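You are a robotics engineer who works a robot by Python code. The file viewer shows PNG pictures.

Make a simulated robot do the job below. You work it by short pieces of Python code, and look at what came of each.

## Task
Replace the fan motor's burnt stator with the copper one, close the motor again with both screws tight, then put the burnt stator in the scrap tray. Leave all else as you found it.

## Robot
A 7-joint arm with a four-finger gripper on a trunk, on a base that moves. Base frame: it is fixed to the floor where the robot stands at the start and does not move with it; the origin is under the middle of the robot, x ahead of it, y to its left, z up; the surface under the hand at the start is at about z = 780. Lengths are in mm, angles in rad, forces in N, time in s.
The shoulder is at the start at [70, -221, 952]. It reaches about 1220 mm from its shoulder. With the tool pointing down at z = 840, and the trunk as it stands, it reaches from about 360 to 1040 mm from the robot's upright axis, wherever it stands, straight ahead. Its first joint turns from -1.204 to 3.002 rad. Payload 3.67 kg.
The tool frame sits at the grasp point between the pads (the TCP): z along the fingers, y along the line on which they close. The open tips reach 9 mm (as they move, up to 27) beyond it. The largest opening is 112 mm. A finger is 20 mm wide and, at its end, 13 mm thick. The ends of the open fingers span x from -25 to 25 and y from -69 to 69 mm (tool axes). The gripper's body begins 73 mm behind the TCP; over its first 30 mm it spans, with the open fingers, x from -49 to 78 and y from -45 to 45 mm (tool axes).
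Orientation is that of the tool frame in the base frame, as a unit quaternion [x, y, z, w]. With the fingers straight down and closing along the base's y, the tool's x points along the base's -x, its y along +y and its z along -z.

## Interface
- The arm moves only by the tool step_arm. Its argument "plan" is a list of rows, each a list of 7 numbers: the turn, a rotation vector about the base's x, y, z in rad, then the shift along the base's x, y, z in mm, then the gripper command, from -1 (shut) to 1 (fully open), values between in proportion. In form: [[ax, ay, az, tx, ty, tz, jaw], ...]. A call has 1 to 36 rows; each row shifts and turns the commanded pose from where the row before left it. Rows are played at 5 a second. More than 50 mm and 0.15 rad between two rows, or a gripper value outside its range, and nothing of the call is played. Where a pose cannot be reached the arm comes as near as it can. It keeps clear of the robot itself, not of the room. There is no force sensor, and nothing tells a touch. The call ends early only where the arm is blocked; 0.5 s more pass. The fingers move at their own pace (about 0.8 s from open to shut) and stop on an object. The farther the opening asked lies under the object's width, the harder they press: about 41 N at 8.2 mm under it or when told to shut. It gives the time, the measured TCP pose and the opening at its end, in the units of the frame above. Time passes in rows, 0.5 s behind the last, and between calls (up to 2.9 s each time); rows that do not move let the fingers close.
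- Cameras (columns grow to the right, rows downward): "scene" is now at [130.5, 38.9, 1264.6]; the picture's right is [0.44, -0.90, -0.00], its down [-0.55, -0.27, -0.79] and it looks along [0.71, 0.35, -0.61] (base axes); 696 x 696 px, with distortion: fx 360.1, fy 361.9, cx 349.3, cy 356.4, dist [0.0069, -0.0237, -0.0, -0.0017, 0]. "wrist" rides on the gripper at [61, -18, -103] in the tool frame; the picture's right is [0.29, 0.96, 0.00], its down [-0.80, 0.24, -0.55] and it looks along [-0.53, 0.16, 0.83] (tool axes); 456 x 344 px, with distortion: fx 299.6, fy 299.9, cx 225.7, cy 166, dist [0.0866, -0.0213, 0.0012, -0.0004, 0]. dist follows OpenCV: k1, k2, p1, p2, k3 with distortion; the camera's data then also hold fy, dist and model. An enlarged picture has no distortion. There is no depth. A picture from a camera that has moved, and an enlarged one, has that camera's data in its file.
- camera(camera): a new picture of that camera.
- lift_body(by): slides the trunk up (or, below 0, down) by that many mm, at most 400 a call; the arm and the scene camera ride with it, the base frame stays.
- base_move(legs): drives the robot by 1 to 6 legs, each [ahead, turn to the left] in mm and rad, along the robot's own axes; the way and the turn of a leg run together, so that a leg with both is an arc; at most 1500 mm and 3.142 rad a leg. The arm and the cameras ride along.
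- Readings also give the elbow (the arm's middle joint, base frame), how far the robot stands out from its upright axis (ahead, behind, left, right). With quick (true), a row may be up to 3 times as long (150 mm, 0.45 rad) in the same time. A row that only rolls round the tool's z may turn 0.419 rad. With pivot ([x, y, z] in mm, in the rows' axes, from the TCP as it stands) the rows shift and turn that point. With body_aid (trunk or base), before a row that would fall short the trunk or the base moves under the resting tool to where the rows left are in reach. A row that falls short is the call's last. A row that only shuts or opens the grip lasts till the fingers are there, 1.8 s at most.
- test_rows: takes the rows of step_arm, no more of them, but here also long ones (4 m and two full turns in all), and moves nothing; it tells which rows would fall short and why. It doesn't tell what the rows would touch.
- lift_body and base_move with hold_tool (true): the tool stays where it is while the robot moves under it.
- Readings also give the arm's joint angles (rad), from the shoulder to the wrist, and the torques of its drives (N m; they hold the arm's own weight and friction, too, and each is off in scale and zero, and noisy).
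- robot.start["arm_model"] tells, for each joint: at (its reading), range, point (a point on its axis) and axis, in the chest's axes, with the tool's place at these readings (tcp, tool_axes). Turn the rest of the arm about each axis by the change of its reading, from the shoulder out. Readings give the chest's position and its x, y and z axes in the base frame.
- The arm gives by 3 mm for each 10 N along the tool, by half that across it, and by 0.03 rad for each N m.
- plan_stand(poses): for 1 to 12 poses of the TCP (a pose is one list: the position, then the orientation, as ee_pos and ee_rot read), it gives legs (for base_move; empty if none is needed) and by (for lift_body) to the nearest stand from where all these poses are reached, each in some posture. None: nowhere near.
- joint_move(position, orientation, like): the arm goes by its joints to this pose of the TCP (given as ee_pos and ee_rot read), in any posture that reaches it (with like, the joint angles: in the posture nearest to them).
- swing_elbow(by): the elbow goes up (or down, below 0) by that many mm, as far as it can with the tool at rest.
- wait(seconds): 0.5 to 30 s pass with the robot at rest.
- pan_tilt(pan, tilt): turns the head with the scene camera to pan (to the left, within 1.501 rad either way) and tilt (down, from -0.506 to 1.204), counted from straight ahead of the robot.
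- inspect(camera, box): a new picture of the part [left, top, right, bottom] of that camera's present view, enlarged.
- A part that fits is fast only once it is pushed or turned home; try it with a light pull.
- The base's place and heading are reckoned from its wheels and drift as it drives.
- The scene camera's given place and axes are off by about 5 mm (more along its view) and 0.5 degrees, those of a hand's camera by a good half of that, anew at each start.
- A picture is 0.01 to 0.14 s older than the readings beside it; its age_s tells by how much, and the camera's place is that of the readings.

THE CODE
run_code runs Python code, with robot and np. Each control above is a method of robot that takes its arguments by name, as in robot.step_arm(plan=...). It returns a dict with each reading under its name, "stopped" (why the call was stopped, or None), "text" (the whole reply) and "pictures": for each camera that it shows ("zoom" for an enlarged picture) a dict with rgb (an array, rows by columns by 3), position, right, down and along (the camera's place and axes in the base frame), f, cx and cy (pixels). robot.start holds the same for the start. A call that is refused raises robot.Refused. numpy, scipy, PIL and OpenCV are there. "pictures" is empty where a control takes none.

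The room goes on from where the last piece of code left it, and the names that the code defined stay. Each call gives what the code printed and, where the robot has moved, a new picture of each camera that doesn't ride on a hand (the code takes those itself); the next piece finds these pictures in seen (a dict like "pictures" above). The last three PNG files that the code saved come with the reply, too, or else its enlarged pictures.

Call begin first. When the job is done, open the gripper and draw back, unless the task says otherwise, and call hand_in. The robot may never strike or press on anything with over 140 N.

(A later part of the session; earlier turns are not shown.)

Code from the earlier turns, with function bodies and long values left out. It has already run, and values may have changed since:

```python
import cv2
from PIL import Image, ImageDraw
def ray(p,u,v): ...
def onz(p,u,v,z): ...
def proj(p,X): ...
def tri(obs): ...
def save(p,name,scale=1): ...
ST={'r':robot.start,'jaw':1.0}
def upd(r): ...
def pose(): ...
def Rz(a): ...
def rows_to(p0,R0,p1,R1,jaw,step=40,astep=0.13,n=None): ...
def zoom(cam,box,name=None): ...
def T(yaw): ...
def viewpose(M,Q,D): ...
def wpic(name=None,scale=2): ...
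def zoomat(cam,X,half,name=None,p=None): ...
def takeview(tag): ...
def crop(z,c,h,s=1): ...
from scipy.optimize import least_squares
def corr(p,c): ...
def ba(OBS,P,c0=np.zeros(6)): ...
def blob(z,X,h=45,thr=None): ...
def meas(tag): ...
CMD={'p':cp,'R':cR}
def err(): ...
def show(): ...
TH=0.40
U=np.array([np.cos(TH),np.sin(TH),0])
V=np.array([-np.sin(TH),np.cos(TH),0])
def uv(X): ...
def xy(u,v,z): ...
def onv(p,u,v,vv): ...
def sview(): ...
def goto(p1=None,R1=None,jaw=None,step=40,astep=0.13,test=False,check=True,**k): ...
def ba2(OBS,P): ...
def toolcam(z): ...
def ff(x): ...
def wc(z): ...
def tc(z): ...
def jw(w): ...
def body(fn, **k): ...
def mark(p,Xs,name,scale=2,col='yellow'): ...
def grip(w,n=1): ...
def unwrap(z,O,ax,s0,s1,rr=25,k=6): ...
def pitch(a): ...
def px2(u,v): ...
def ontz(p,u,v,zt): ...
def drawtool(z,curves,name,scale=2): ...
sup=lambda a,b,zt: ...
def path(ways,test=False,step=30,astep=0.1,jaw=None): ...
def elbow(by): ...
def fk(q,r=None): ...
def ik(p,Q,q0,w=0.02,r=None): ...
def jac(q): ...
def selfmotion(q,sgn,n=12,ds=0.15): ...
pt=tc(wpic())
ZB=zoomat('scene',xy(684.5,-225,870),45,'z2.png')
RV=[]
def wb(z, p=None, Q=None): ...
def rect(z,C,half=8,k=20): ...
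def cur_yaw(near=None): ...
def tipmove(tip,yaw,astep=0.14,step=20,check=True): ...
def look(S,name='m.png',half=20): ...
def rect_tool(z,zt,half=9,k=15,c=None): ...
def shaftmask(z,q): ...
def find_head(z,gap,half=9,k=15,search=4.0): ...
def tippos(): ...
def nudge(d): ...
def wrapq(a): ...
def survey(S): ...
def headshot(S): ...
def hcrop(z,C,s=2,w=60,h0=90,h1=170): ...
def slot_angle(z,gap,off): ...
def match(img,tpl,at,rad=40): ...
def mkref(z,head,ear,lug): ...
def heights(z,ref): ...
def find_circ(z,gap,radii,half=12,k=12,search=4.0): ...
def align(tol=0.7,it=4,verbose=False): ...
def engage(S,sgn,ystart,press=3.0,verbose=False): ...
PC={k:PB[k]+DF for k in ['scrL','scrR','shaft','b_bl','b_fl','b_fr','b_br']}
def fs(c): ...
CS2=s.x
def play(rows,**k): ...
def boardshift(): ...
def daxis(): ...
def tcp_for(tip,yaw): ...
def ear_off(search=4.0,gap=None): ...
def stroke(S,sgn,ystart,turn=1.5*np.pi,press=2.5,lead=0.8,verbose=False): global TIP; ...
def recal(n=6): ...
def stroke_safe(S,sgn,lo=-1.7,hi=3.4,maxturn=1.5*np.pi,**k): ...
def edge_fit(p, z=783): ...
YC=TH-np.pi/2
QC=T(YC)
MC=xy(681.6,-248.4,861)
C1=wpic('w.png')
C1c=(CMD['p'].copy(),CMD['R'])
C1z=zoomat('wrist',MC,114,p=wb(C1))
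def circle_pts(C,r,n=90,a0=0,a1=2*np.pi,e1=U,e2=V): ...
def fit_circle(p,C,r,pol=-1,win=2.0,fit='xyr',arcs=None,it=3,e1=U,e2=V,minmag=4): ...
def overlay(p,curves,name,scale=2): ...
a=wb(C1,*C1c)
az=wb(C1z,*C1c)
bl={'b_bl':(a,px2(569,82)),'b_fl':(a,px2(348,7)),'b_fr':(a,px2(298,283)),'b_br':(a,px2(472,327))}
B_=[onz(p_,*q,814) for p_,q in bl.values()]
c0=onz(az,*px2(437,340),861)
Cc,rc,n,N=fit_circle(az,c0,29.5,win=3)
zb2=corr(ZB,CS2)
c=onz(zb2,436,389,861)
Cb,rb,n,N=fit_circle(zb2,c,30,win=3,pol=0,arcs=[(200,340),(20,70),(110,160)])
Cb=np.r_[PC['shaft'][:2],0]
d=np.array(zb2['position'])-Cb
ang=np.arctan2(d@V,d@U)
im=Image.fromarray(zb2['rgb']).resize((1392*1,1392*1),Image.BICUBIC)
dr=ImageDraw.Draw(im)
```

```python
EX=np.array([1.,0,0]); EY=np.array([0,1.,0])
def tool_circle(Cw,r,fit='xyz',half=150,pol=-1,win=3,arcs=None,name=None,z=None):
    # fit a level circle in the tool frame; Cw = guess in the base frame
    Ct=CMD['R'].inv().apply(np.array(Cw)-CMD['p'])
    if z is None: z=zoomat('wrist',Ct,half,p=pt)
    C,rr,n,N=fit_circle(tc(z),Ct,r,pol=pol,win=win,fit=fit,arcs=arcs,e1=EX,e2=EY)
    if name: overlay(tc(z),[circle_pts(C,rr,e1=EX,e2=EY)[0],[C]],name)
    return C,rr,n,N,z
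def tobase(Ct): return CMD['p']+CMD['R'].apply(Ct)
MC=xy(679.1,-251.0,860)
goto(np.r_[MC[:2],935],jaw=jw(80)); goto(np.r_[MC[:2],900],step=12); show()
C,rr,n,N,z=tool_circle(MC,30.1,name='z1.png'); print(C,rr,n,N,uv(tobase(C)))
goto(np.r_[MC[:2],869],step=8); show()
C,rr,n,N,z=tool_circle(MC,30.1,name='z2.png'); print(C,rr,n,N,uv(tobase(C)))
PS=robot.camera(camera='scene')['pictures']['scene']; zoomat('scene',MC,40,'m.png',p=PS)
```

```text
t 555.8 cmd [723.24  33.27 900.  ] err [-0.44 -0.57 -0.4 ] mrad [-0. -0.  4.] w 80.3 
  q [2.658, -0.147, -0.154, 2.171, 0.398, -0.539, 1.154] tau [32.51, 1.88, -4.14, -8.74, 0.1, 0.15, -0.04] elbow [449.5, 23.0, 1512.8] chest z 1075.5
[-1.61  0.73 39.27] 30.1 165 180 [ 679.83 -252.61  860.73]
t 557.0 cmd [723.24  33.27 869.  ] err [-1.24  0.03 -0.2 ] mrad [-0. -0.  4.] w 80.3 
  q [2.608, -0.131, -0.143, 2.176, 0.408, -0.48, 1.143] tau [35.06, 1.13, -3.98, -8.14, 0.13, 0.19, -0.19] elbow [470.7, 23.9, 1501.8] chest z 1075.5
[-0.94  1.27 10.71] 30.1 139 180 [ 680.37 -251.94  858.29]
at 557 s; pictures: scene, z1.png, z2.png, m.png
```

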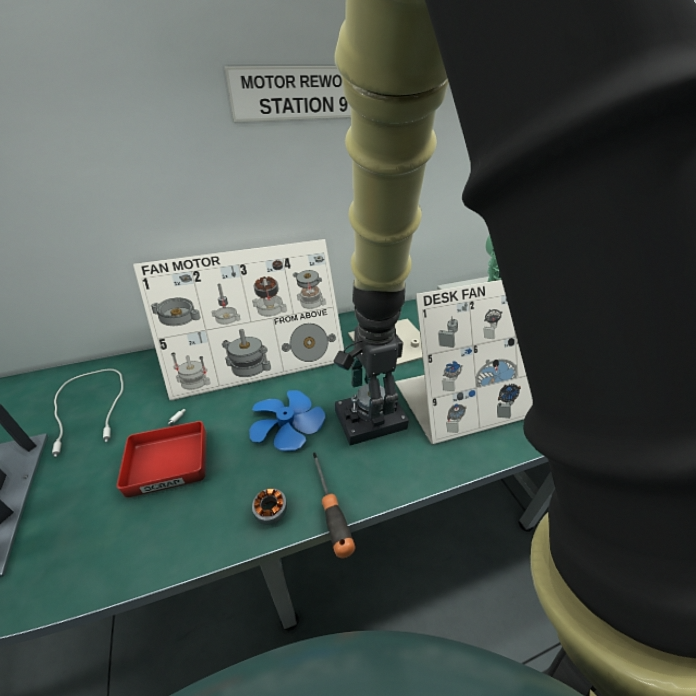

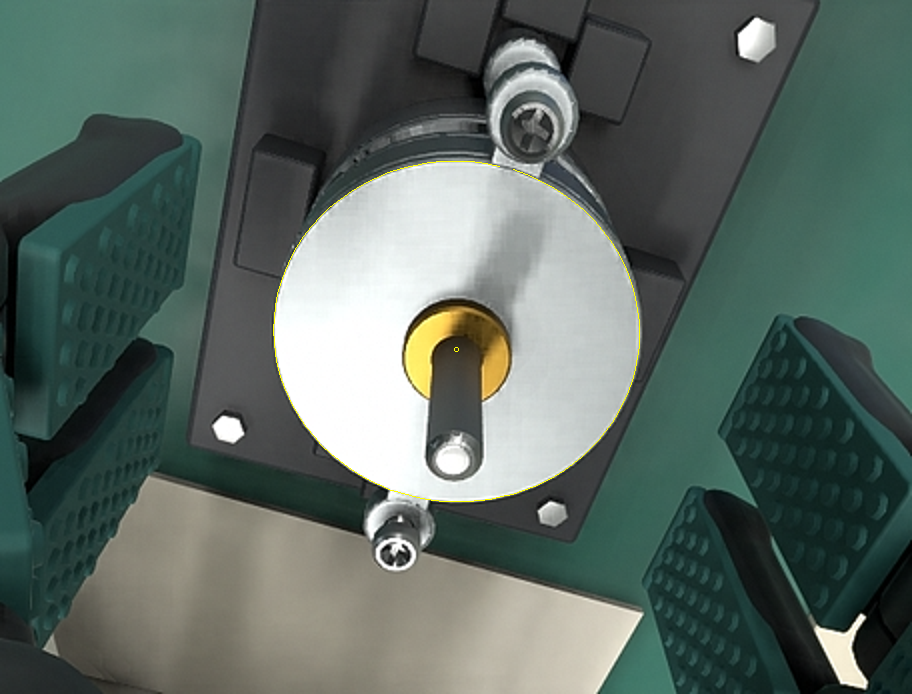

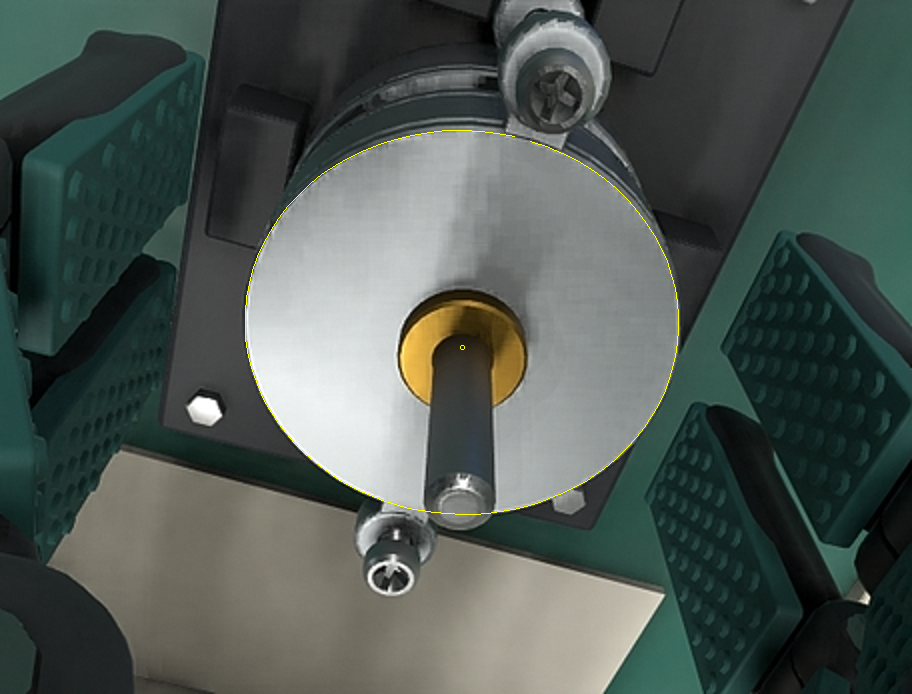

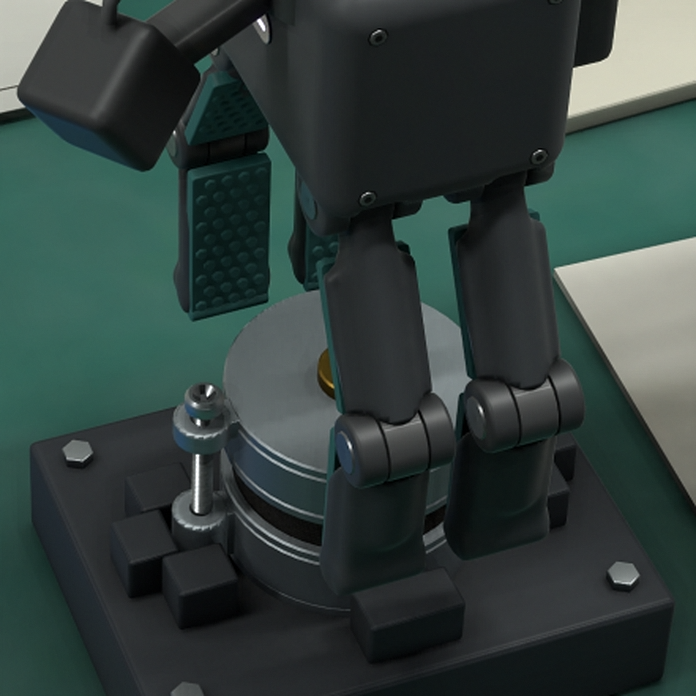

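```python
nudge(CMD['R'].apply([-0.8,1.1,0.8])); 
C,rr,n,N,z=tool_circle(MC,30.1); print(C,rr,n,N,uv(tobase(C)))
print(grip(66),grip(58),grip(50)); show()
CAPG=dict(p=CMD['p'].copy(),R=CMD['R'],pic=wpic(),r=ST['r'])
C,rr,n,N,z=tool_circle(MC,30.1); print(C,rr,n,N,uv(tobase(C))); CAPG['z']=z; CAPG['C']=C
ims=[CAPG['pic']['rgb']]; zs=[zoomat('scene',MC,40,p=PS)['rgb']]
for dz in (3,4):
    nudge([0,0,dz]); show(); ims.append(wpic()['rgb']); zs.append(zoomat('scene',MC,40,p=PS)['rgb'])
Image.fromarray(np.hstack(ims)).save('m.png'); Image.fromarray(np.hstack([z[250:650,100:500] for z in zs])).save('m2.png')
```

```text
[-0.52 -0.45  8.88] 30.1 136 180 [ 679.75 -252.32  859.32]
66.1 60.4 60.4
t 559.5 cmd [724.56  32.96 868.2 ] err [-0.86 -1.36 -0.  ] mrad [-2.  1.  4.] w 60.4 
  q [2.602, -0.129, -0.145, 2.171, 0.408, -0.482, 1.143] tau [34.02, 0.62, -4.36, -8.58, -0.01, 0.13, -0.11] elbow [474.5, 22.4, 1498.7] chest z 1075.5
[-0.65 -0.18  9.36] 30.1 107 180 [ 680.02 -252.45  858.84]
t 560.1 cmd [724.56  32.96 871.2 ] err [-1.06  1.84 -0.  ] mrad [-2.  1.  4.] w 60.4 
  q [2.608, -0.133, -0.145, 2.169, 0.408, -0.489, 1.145] tau [34.35, 0.91, -3.94, -9.19, 0.1, 0.25, -0.07] elbow [472.4, 26.6, 1499.0] chest z 1075.5
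t 560.6 cmd [724.56  32.96 875.2 ] err [-0.06  1.94 -1.1 ] mrad [-0. -0.  4.] w 60.4 
  q [2.615, -0.134, -0.147, 2.169, 0.407, -0.494, 1.145] tau [34.25, 0.46, -4.52, -8.3, 0.04, 0.19, 0.04] elbow [471.1, 24.0, 1502.6] chest z 1075.5
at 561 s; pictures: scene, m.png, m2.png
```

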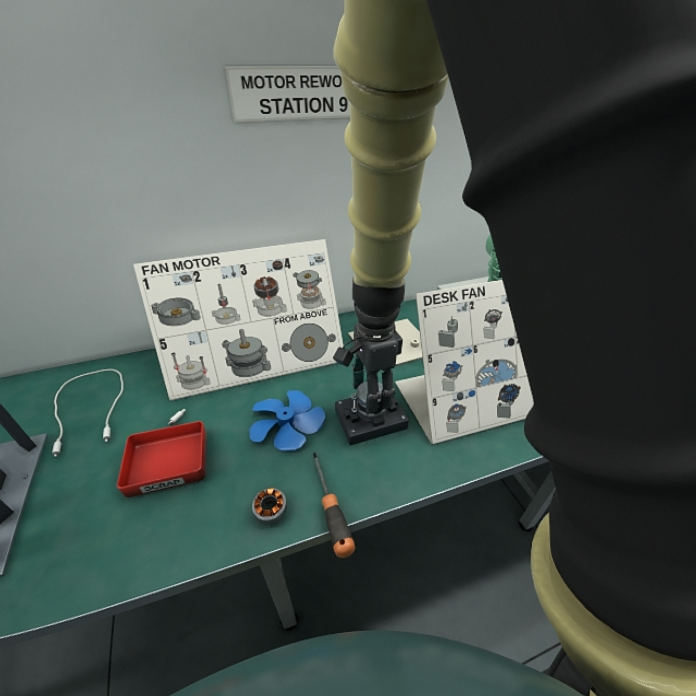

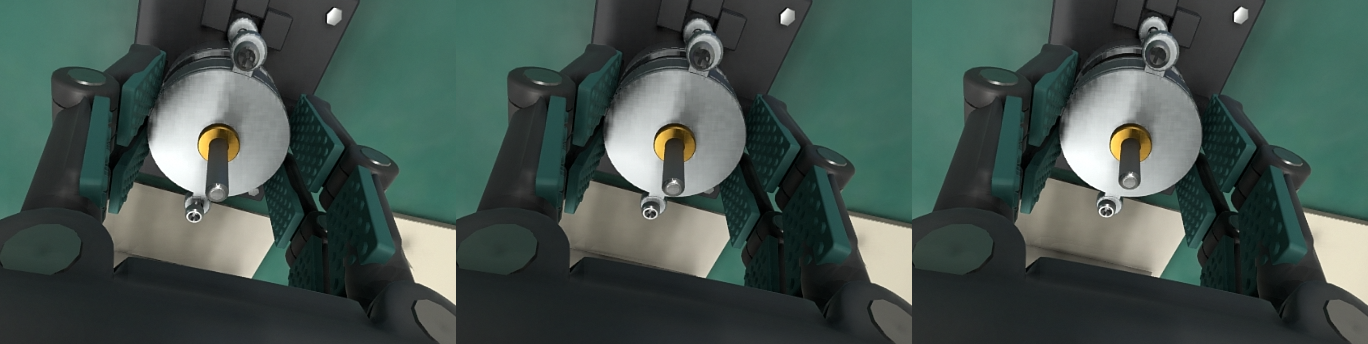

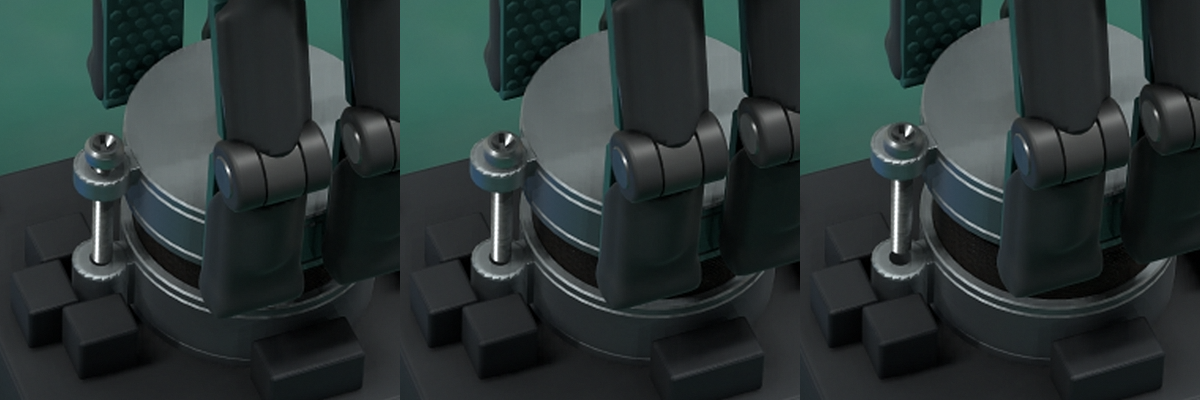

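```python
ims=[]; zs=[]
for k,dz in enumerate((10,10,12,20)):
    goto(CMD['p']+[0,0,dz],step=2.5,check=False); show(); ims.append(wpic()['rgb'][:260,100:360]); zs.append(zoomat('scene',MC,40,p=PS)['rgb'])
Image.fromarray(np.hstack(ims)).save('m.png'); Image.fromarray(np.hstack([z[100:650,130:480] for z in zs])).save('m2.png')
```

```text
t 561.7 cmd [724.56  32.96 885.2 ] err [-0.26 -0.76 -1.8 ] mrad [-2.  1.  4.] w 60.4 
  q [2.63, -0.129, -0.145, 2.168, 0.384, -0.51, 1.164] tau [33.99, 0.55, -4.5, -8.75, 0.05, 0.06, -0.07] elbow [463.2, 19.8, 1508.9] chest z 1075.5
t 562.7 cmd [724.56  32.96 895.2 ] err [ 0.24  0.74 -1.1 ] mrad [-2.  1.  4.] w 60.4 
  q [2.648, -0.136, -0.148, 2.168, 0.382, -0.531, 1.168] tau [32.92, 0.22, -4.12, -9.38, 0.05, -0.07, -0.03] elbow [452.8, 21.7, 1513.0] chest z 1075.5
t 564.0 cmd [724.56  32.96 907.2 ] err [-0.86  0.54  0.6 ] mrad [-0. -0.  4.] w 60.4 
  q [2.67, -0.143, -0.154, 2.166, 0.379, -0.555, 1.169] tau [33.03, 0.58, -4.39, -9.59, 0.07, 0.06, -0.12] elbow [442.0, 20.4, 1519.3] chest z 1075.5
t 566.0 cmd [724.56  32.96 927.2 ] err [ 0.04 -0.46 -1.3 ] mrad [-2.  1.  4.] w 60.4 
  q [2.704, -0.152, -0.162, 2.161, 0.372, -0.597, 1.173] tau [31.63, 1.03, -4.96, -10.28, -0.07, -0.02, -0.06] elbow [425.9, 17.4, 1527.7] chest z 1075.5
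at 566 s; pictures: scene, m.png, m2.png
```

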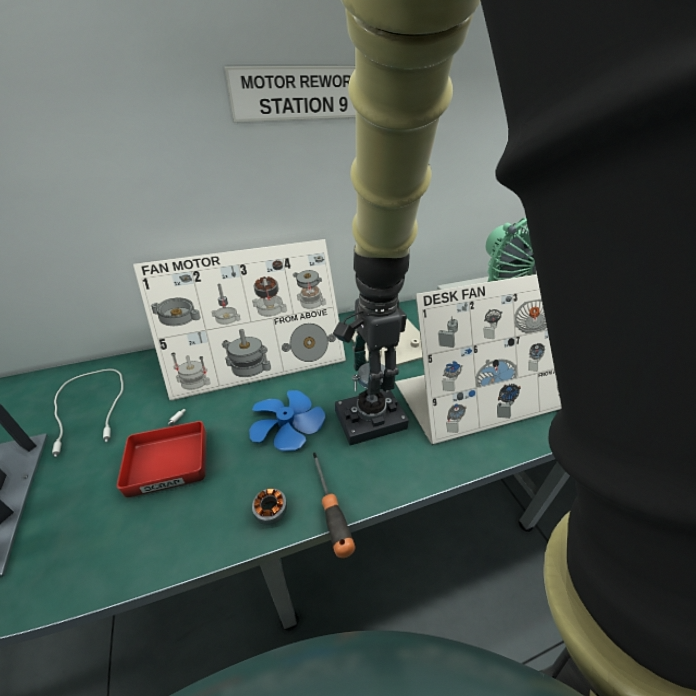

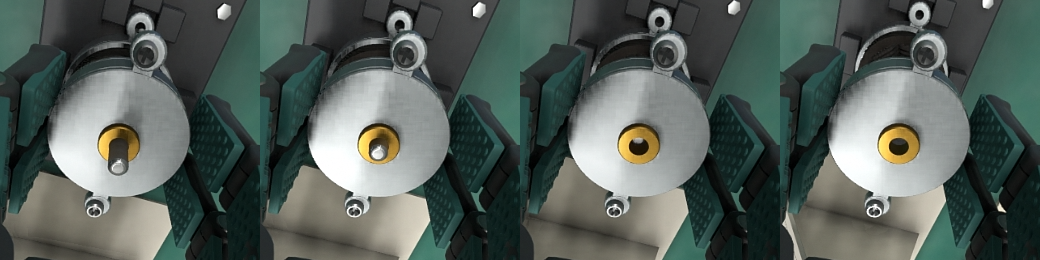

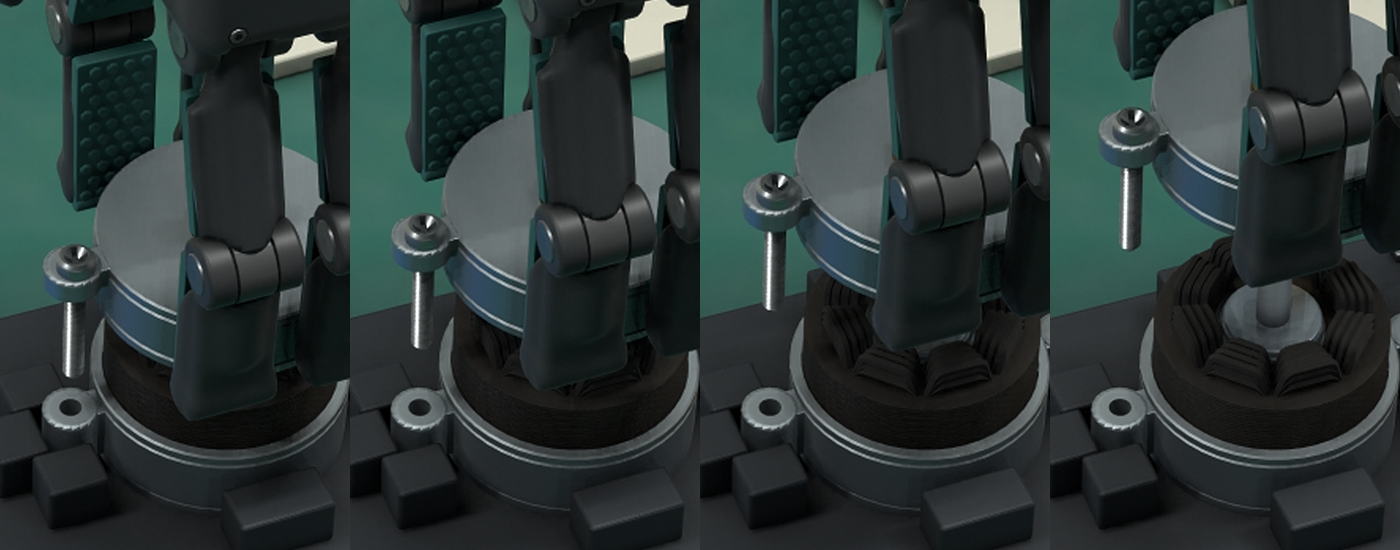

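```python
goto(CMD['p']+[0,0,50],step=12)
CAPH=zoomat('wrist',[0,0,10],150,p=pt)
CP=xy(572,112,0)
goto(np.r_[CP[:2],975],step=25); show()
goto(np.r_[CP[:2],860],step=20); goto(np.r_[CP[:2],835],step=8); show()
save(wpic(),'w.png',2); zoomat('scene',np.r_[CP[:2],810],45,'z1.png',p=PS)
```

```text
t 571.2 cmd [483.23 325.91 975.  ] err [-0.33  0.59  0.9 ] mrad [1. 2. 4.] w 60.4 
  q [2.812, -0.152, 0.684, 2.119, -0.15, -0.677, 2.379] tau [24.94, 14.92, 0.66, -11.76, 0.11, 0.18, -0.11] elbow [359.5, 23.2, 1548.0] chest z 1073.4
t 574.1 cmd [483.23 325.91 835.  ] err [ 1.87  1.09 -0.1 ] mrad [-2.  1.  4.] w 60.4 
  q [2.564, -0.234, 0.646, 2.149, -0.426, -0.431, 2.621] tau [30.89, 14.65, 2.44, -7.8, 0.07, 0.08, -0.07] elbow [440.2, 98.1, 1479.0] chest z 1074.5
at 574 s; pictures: scene, w.png, z1.png
```

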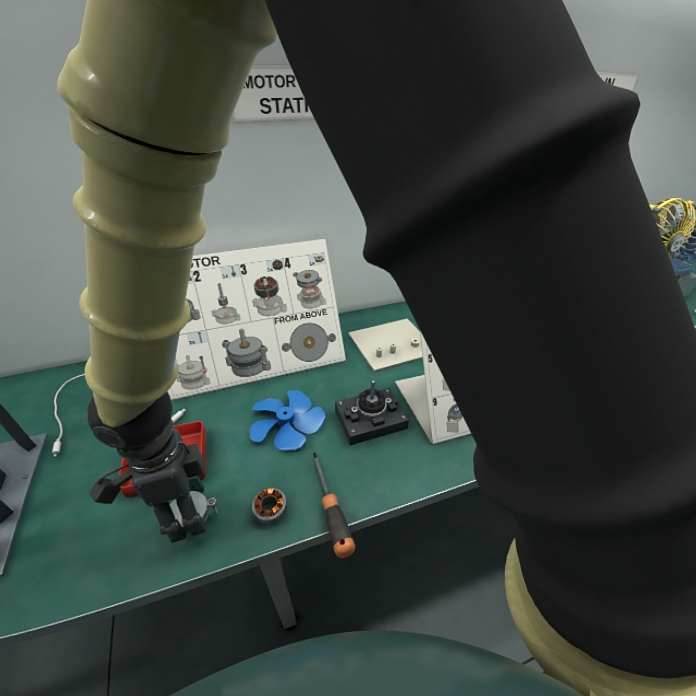

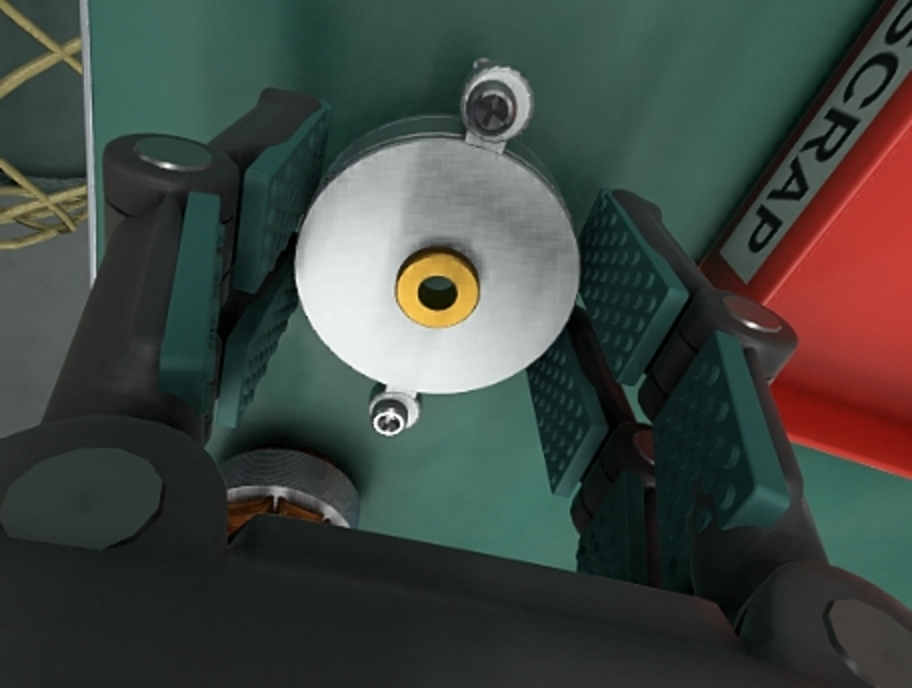

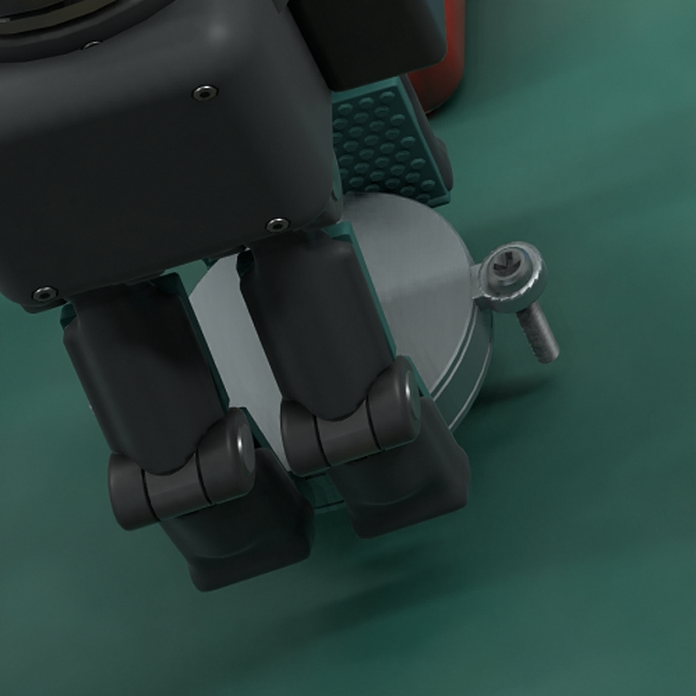

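```python
ims=[];zs=[]
for zt in (826,819,813,810):
    goto(np.r_[CP[:2],zt],step=1.5,check=False); show(); ims.append(wpic()['rgb'][:260,100:360]); zs.append(zoomat('scene',np.r_[CP[:2],810],45,p=PS)['rgb'])
Image.fromarray(np.hstack(ims)).save('m.png'); Image.fromarray(np.hstack([z[200:680,300:620] for z in zs])).save('m2.png')
```

```text
t 575.8 cmd [483.23 325.91 826.  ] err [0.77 0.69 0.1 ] mrad [-2.  1.  4.] w 60.4 
  q [2.545, -0.239, 0.644, 2.149, -0.459, -0.419, 2.653] tau [31.9, 14.54, 2.83, -6.94, 0.02, 0.14, -0.06] elbow [451.7, 105.8, 1471.2] chest z 1075.1
t 577.1 cmd [483.23 325.91 819.  ] err [-0.23 -0.71  0.1 ] mrad [-2.  1.  4.] w 60.4 
  q [2.529, -0.236, 0.644, 2.15, -0.503, -0.412, 2.691] tau [31.95, 13.96, 2.62, -7.24, 0.13, 0.15, -0.04] elbow [456.9, 106.3, 1469.1] chest z 1074.9
t 578.3 cmd [483.23 325.91 813.  ] err [ 1.27 -0.11  0.2 ] mrad [-2.  1.  4.] w 60.4 
  q [2.52, -0.248, 0.637, 2.15, -0.501, -0.396, 2.691] tau [32.47, 13.93, 2.89, -6.92, 0.01, 0.17, -0.06] elbow [456.6, 112.5, 1465.9] chest z 1074.9
t 579.2 cmd [483.23 325.91 810.  ] err [-0.23 -0.81 -1.3 ] mrad [-2.  1.  4.] w 60.4 
  q [2.508, -0.239, 0.642, 2.15, -0.543, -0.401, 2.73] tau [31.53, 13.17, 3.01, -6.91, 0.12, 0.14, -0.13] elbow [462.7, 106.4, 1460.8] chest z 1074.8
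at 579 s; pictures: scene, m.png, m2.png
```

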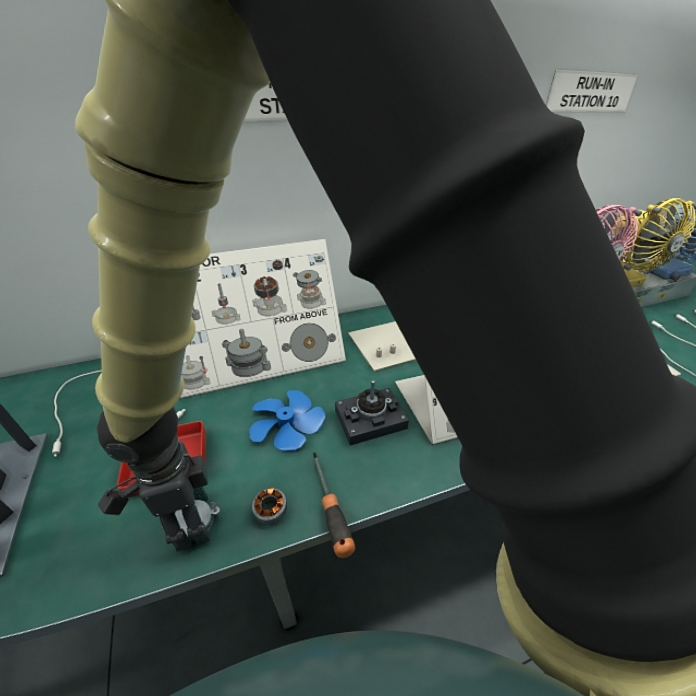

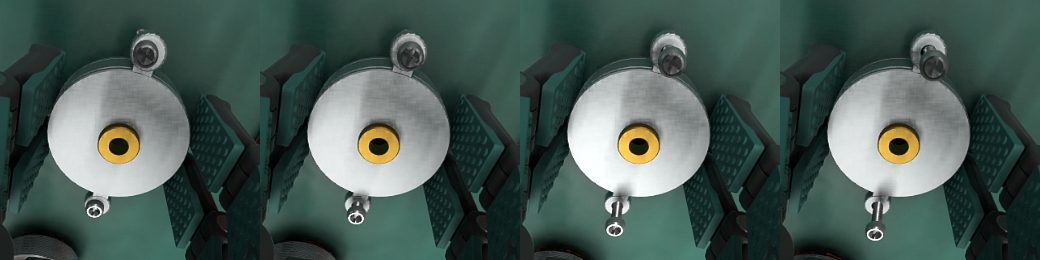

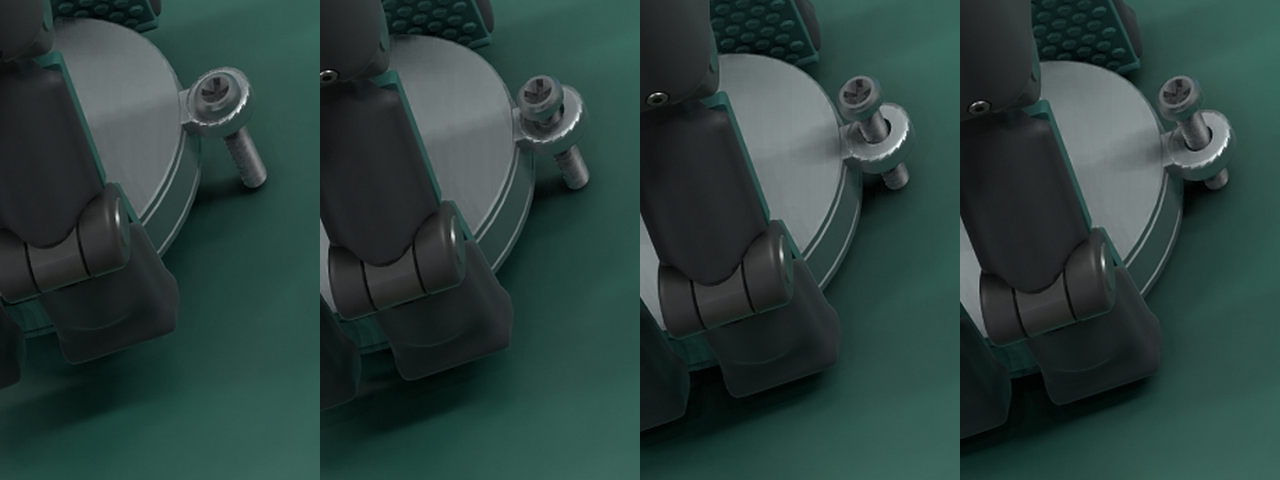

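```python
for zt in (808.5,807.3):
    goto(np.r_[CP[:2],zt],step=1.5,check=False); show()
C,rr,n,N,z=tool_circle(tobase([0,0,9.4]),30.1); print(C,n)
print(grip(62),grip(80)); 
C,rr,n,N,z=tool_circle(tobase([0,0,9.4]),30.1); print(C,n)
CAPP=dict(p=CMD['p'].copy(),R=CMD['R'])
goto(CMD['p']+[0,0,30],step=8); goto(CMD['p']+[0,0,70]); show(); save(wpic(),'w.png',2)
```

```text
t 579.7 cmd [483.23 325.91 808.5 ] err [-0.63 -1.01 -1.5 ] mrad [-2.  1.  4.] w 60.4 
  q [2.506, -0.243, 0.641, 2.15, -0.543, -0.398, 2.73] tau [32.19, 13.46, 2.92, -6.97, 0.04, 0.08, -0.02] elbow [463.0, 113.4, 1460.7] chest z 1074.8
t 580.1 cmd [483.23 325.91 807.3 ] err [-0.53 -1.01 -0.4 ] mrad [-2.  1.  4.] w 60.4 
  q [2.505, -0.243, 0.641, 2.149, -0.543, -0.396, 2.728] tau [29.58, 13.4, 2.28, -6.39, 0.16, 0.09, -0.16] elbow [463.0, 113.4, 1460.7] chest z 1074.9
[-0.68 -0.18  9.5 ] 161
62.4 80.0
[-0.45 -0.23  8.21] 162
t 583.6 cmd [483.23 325.91 907.3 ] err [-0.53  0.39 -0.3 ] mrad [ 2. -1.  4.] w 80.0 
  q [2.623, -0.101, 0.737, 2.15, -0.499, -0.592, 2.693] tau [29.23, 11.87, 4.31, -9.37, 0.13, 0.06, -0.15] elbow [453.4, 32.6, 1509.0] chest z 1075.2
at 584 s; pictures: scene, w.png
```

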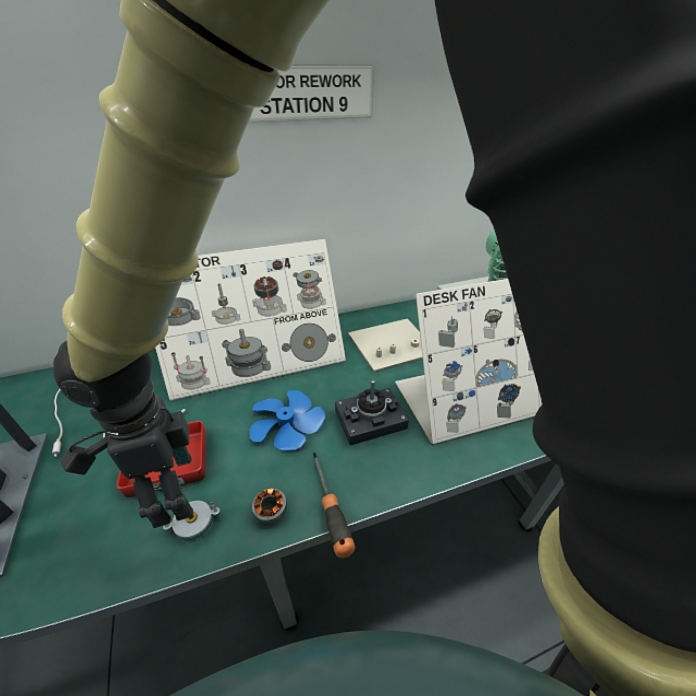

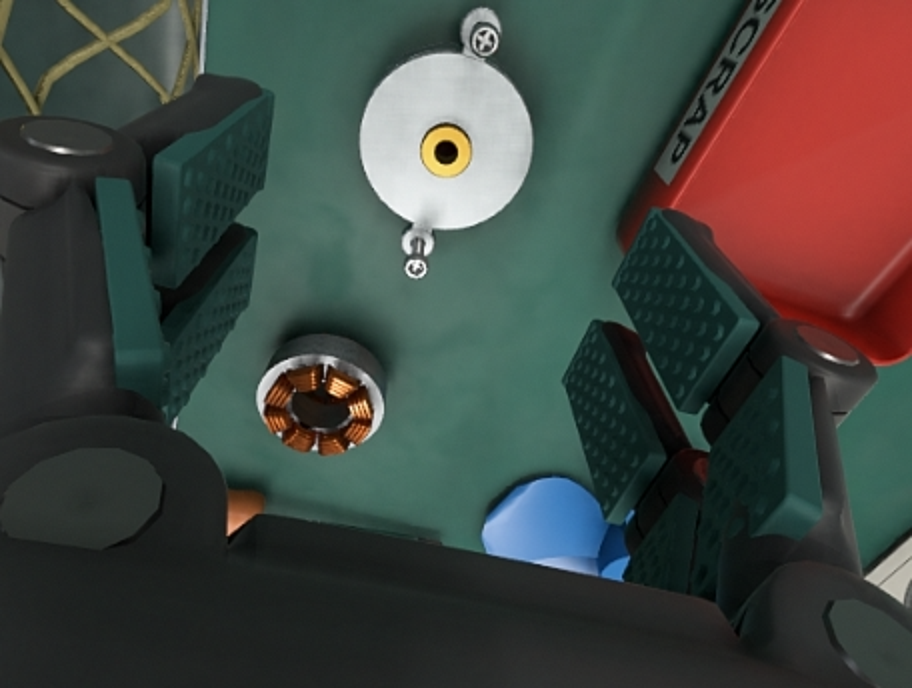

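```python
MC=xy(679.9,-252.3,859)
goto(np.r_[CP[:2],975]); goto(np.r_[MC[:2],975]); goto(np.r_[MC[:2],930],step=15); show()
ZS0=zoomat('scene',np.r_[MC[:2],845],29,'z2.png',p=PS)
z=zoomat('wrist',CMD['R'].inv().apply(np.r_[MC[:2],850]-CMD['p']),100,p=pt); BS1=(z,CMD['p'].copy(),CMD['R'])
Image.fromarray(z['rgb']).resize((912,694),Image.BICUBIC).point(lambda x:int(255*(x/255)**0.6)).save('z1.png')
```

```text
t 587.9 cmd [724.48  32.38 930.  ] err [0.62 2.42 0.8 ] mrad [-1. -4.  1.] w 80.0 
  q [2.679, 0.469, 0.251, 2.159, -0.815, -0.77, 2.25] tau [31.79, -11.9, 8.46, -8.94, 0.05, 0.13, -0.07] elbow [534.2, -262.4, 1479.6] chest z 1075.5
at 588 s; pictures: scene, z2.png, z1.png
```

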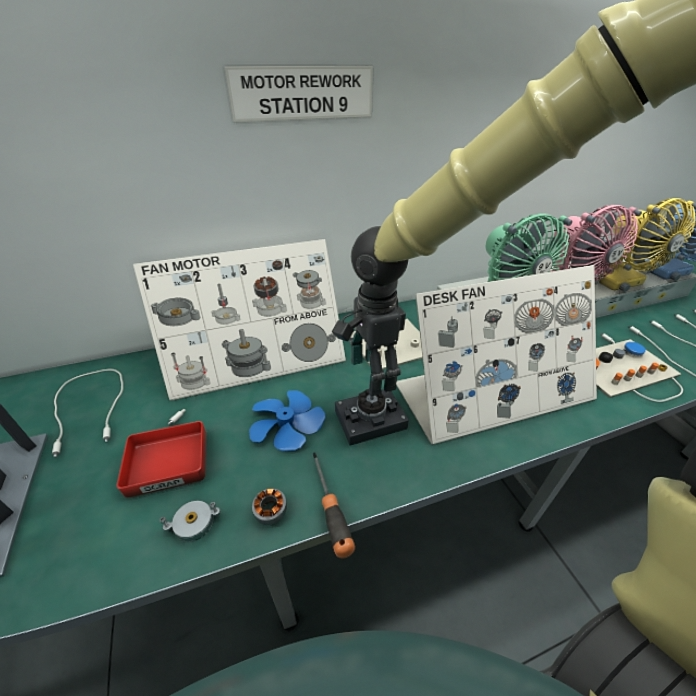

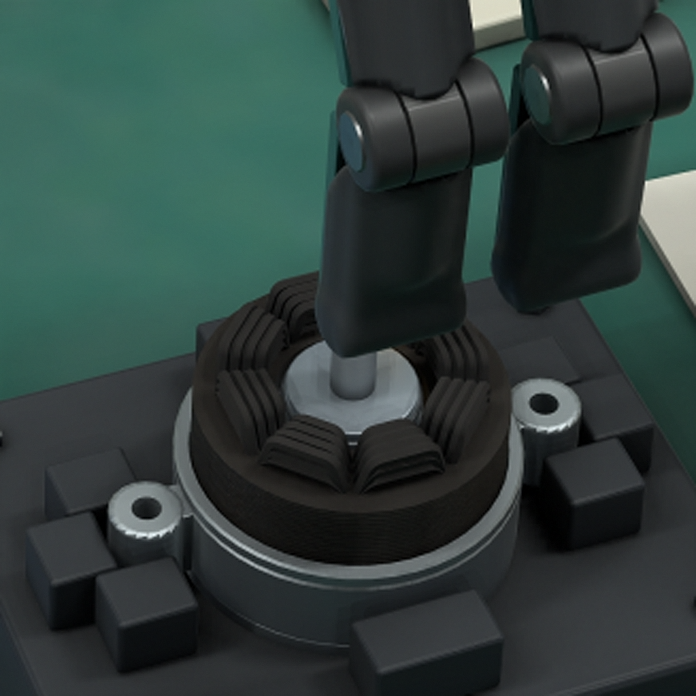

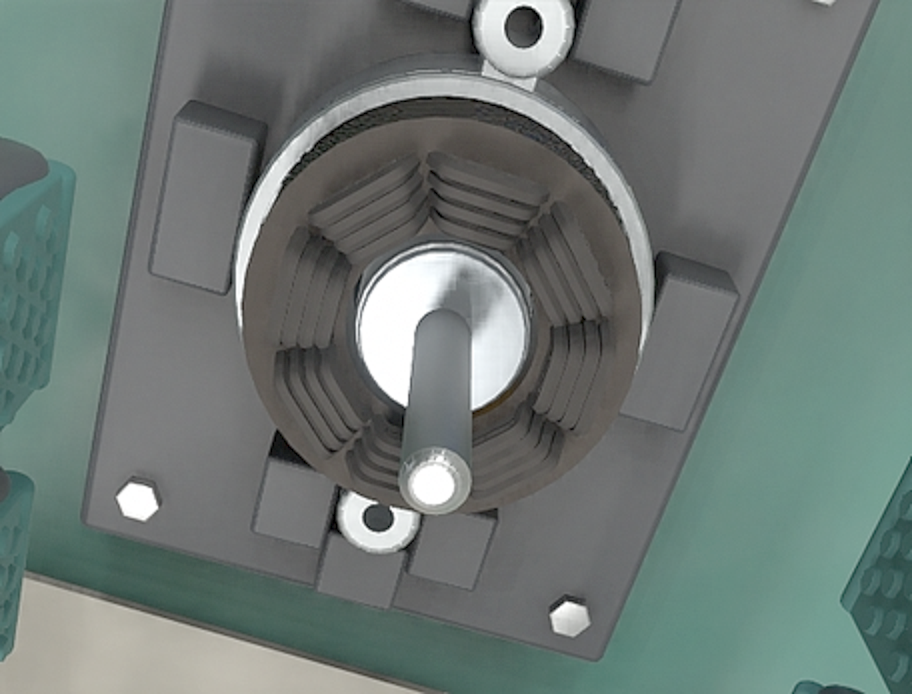

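```python
z=BS1[0]; a=wb(z,BS1[1],BS1[2])
Cr,rr,n,N=fit_circle(a,np.r_[MC[:2],831],30.2,pol=-1,win=2,fit='xyr',arcs=[(5,75),(105,175)]); print('rim outer',uv(Cr),rr,n,N)
Cs,rs,n,N=fit_circle(a,np.r_[MC[:2],846],27.5,pol=0,win=2,fit='xyr'); print('stator top',uv(Cs),rs,n,N)
Ci,ri,n,N=fit_circle(a,np.r_[MC[:2],831],27.7,pol=1,win=1.5,fit='xyr',arcs=[(20,160)]); print('rim inner',uv(Ci),ri,n,N)
Co,ro,n,N=fit_circle(a,np.r_[MC[:2],846],12,pol=-1,win=2,fit='xyr'); print('rotor',uv(Co),ro,n,N)
print('shaft',uv(onz(a,*px2(435,484),894)))
L1=onz(a,*px2(523,27),828); L2=onz(a,*px2(378,517),828); print('lugs',uv(L1),uv(L2),np.linalg.norm(L1-L2))
Ch,rh,n,N=fit_circle(a,L1,2.7,pol=1,win=1,fit='xyr'); print('lug hole',uv(Ch),rh,n,N)
print('bolts',uv(onz(a,*px2(138,498),812)),uv(onz(a,*px2(569,617),812)))
overlay(a,[circle_pts(Cr,rr)[0],circle_pts(Cs,rs)[0],circle_pts(Co,ro)[0]],'z1.png')
```

```text
rim outer [ 678.1 -253.5  831. ] 30.571486845046874 54 70
stator top [ 677.92 -252.72  846.  ] 27.627312294174025 159 180
rim inner [ 678.05 -253.38  831.  ] 28.294831643650465 64 71
rotor [ 678.18 -253.38  846.  ] 11.403462009237144 147 180
shaft [ 678.53 -253.72  894.  ]
lugs [ 678.27 -215.43  828.  ] [ 677.72 -291.21  828.  ] 75.78762969885972
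lug hole [ 678.3 -215.4  828. ] 2.6245404868376627 181 180
bolts [ 637.61 -307.49  812.  ] [ 717.55 -308.42  812.  ]
at 588 s; pictures: z1.png
```

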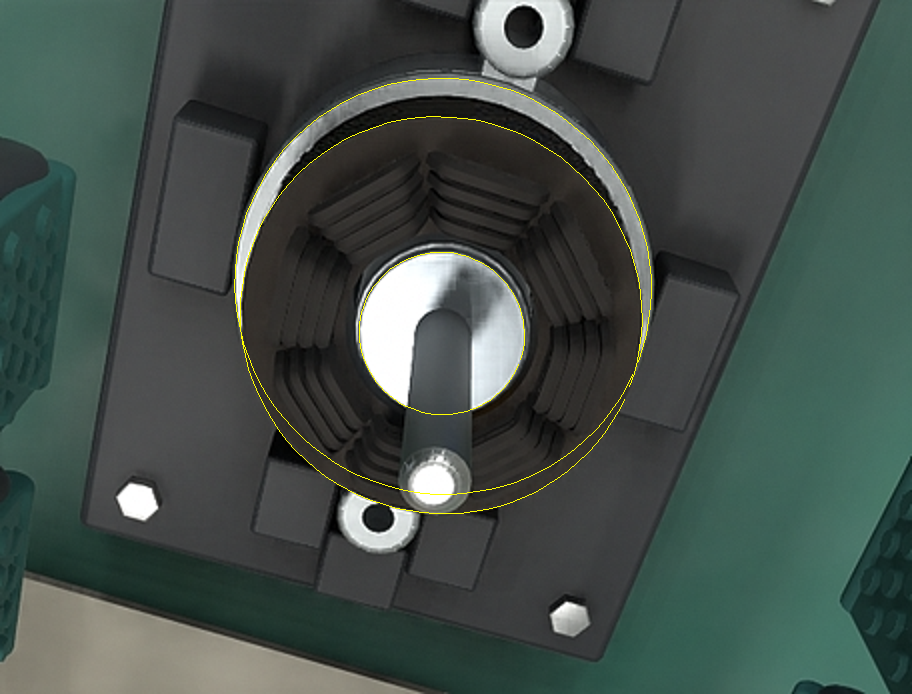

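```python
goto(np.r_[MC[:2],885],jaw=jw(74),step=10); goto(np.r_[MC[:2],859],step=6); show()
for i in range(3):
    C,rr,n,N,z=tool_circle(np.r_[MC[:2],846],27.55,pol=0,win=2.5,half=120); print(C,rr,n,N,uv(tobase(C)))
    if np.hypot(C[0],C[1])<0.6: break
    nudge(CMD['R'].apply([C[0]*0.7,C[1]*0.7,0]))
overlay(tc(z),[circle_pts(C,rr,e1=EX,e2=EY)[0],[C]],'z1.png'); zoomat('scene',np.r_[MC[:2],845],29,'z2.png',p=PS); show()
```

```text
t 590.6 cmd [724.48  32.38 859.  ] err [-0.98 -0.48 -2.2 ] mrad [-1. -4.  1.] w 74.0 
  q [2.567, 0.424, 0.206, 2.176, -0.89, -0.618, 2.304] tau [34.54, -11.01, 8.24, -7.43, 0.05, 0.14, -0.1] elbow [572.8, -223.9, 1455.9] chest z 1075.1
[ 1.13  0.54 12.62] 27.55 130 180 [ 680.44 -251.17  846.38]
[ 0.25  0.83 13.49] 27.55 130 180 [ 681.11 -251.26  845.51]
[-0.13  0.47 13.1 ] 27.55 130 180 [ 681.33 -251.46  845.9 ]
t 591.6 cmd [724.99  33.64 859.  ] err [-1.39 -1.04 -0.8 ] mrad [-1. -4.  1.] w 74.0 
  q [2.564, 0.429, 0.215, 2.176, -0.902, -0.625, 2.316] tau [33.29, -11.23, 8.29, -7.05, 0.05, 0.18, -0.1] elbow [571.2, -229.8, 1455.7] chest z 1075.6
at 592 s; pictures: scene, z1.png, z2.png
```

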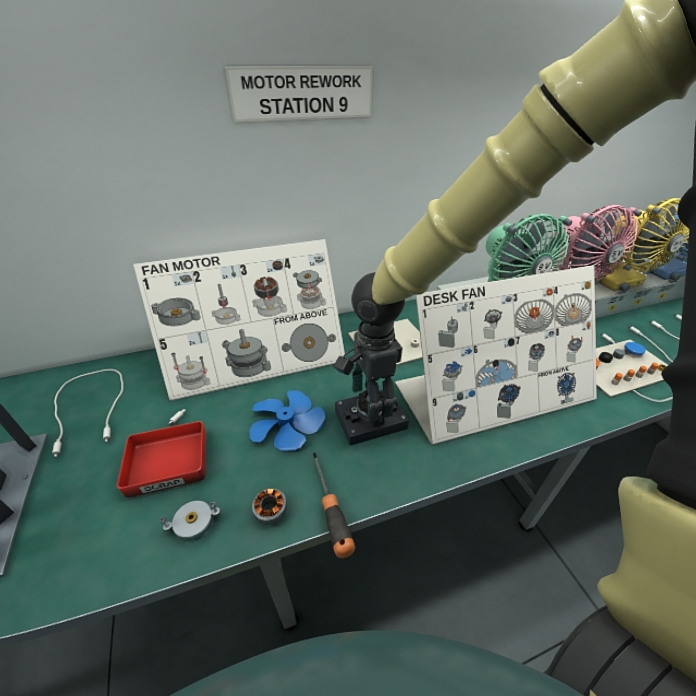

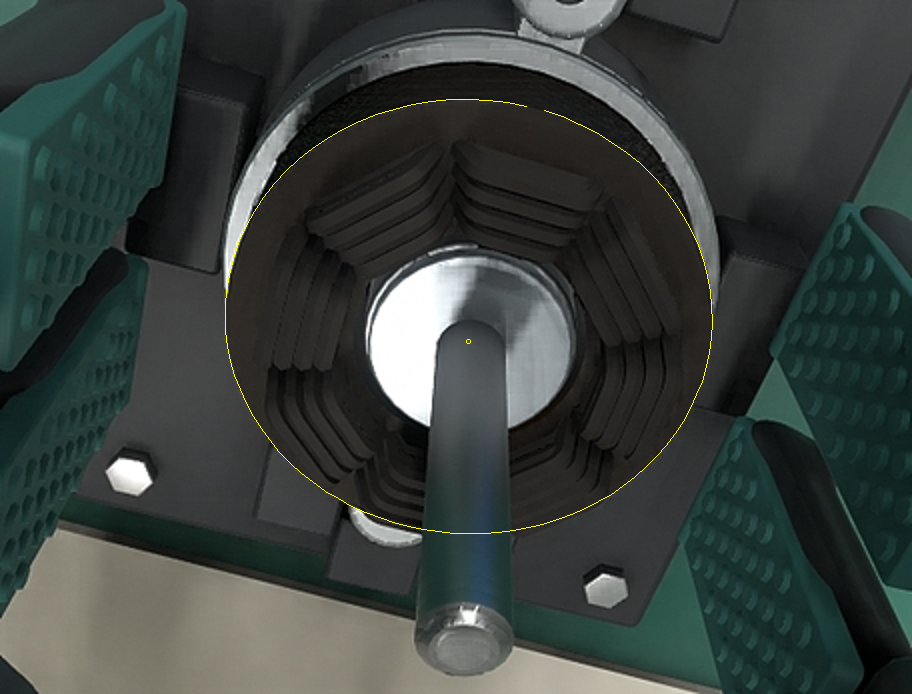

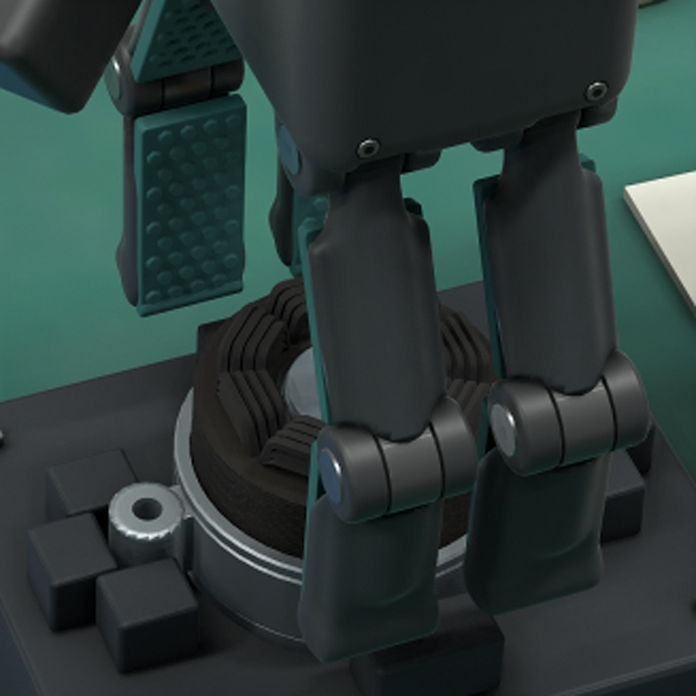

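```python
print(grip(60),grip(52),grip(44)); show()
STG=dict(p=CMD['p'].copy(),R=CMD['R'],z=zoomat('wrist',[0,0,13],120,p=pt),pic=wpic())
C,rr,n,N,z=tool_circle(tobase([0,0,13]),27.55,pol=0,win=2.5,z=STG['z']); print(C,n); STG['C']=C
ims=[];zs=[]
for dz in (0,4,8,12):
    if dz: goto(CMD['p']+[0,0,dz],step=2,check=False); show()
    ims.append(wpic()['rgb'][:280,90:350]); zs.append(zoomat('scene',np.r_[MC[:2],845],29,p=PS)['rgb'])
Image.fromarray(np.hstack(ims)).save('m.png'); Image.fromarray(np.hstack([z[200:680,90:430] for z in zs])).save('m2.png')
```

```text
59.7 54.6 54.6
t 593.3 cmd [724.99  33.64 859.  ] err [-1.09 -1.54 -0.7 ] mrad [ 1. -3.  1.] w 54.6 
  q [2.564, 0.431, 0.215, 2.175, -0.899, -0.627, 2.313] tau [33.76, -10.82, 6.86, -7.45, -0.17, 0.0, -0.02] elbow [571.2, -229.8, 1455.7] chest z 1075.6
[-0.38 -0.3  13.2 ] 115
t 594.1 cmd [724.99  33.64 863.  ] err [-0.09 -0.94 -1.  ] mrad [ 1. -3.  1.] w 54.6 
  q [2.569, 0.435, 0.216, 2.173, -0.894, -0.634, 2.307] tau [34.82, -11.7, 8.54, -7.48, -0.11, 0.15, -0.05] elbow [571.0, -229.8, 1457.2] chest z 1075.6
t 595.1 cmd [724.99  33.64 871.  ] err [-0.39 -0.54 -1.4 ] mrad [ 1. -3.  1.] w 54.6 
  q [2.587, 0.438, 0.218, 2.175, -0.881, -0.648, 2.299] tau [34.74, -10.87, 8.98, -7.73, 0.12, -0.06, -0.15] elbow [567.5, -236.6, 1460.2] chest z 1075.6
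t 596.5 cmd [724.99  33.64 883.  ] err [ 1.11  0.66 -0.7 ] mrad [ 1. -3.  1.] w 54.6 
  q [2.604, 0.442, 0.223, 2.169, -0.864, -0.67, 2.283] tau [33.45, -11.08, 8.89, -8.47, 0.1, 0.06, -0.13] elbow [560.7, -234.7, 1465.6] chest z 1075.6
at 597 s; pictures: scene, m.png, m2.png
```

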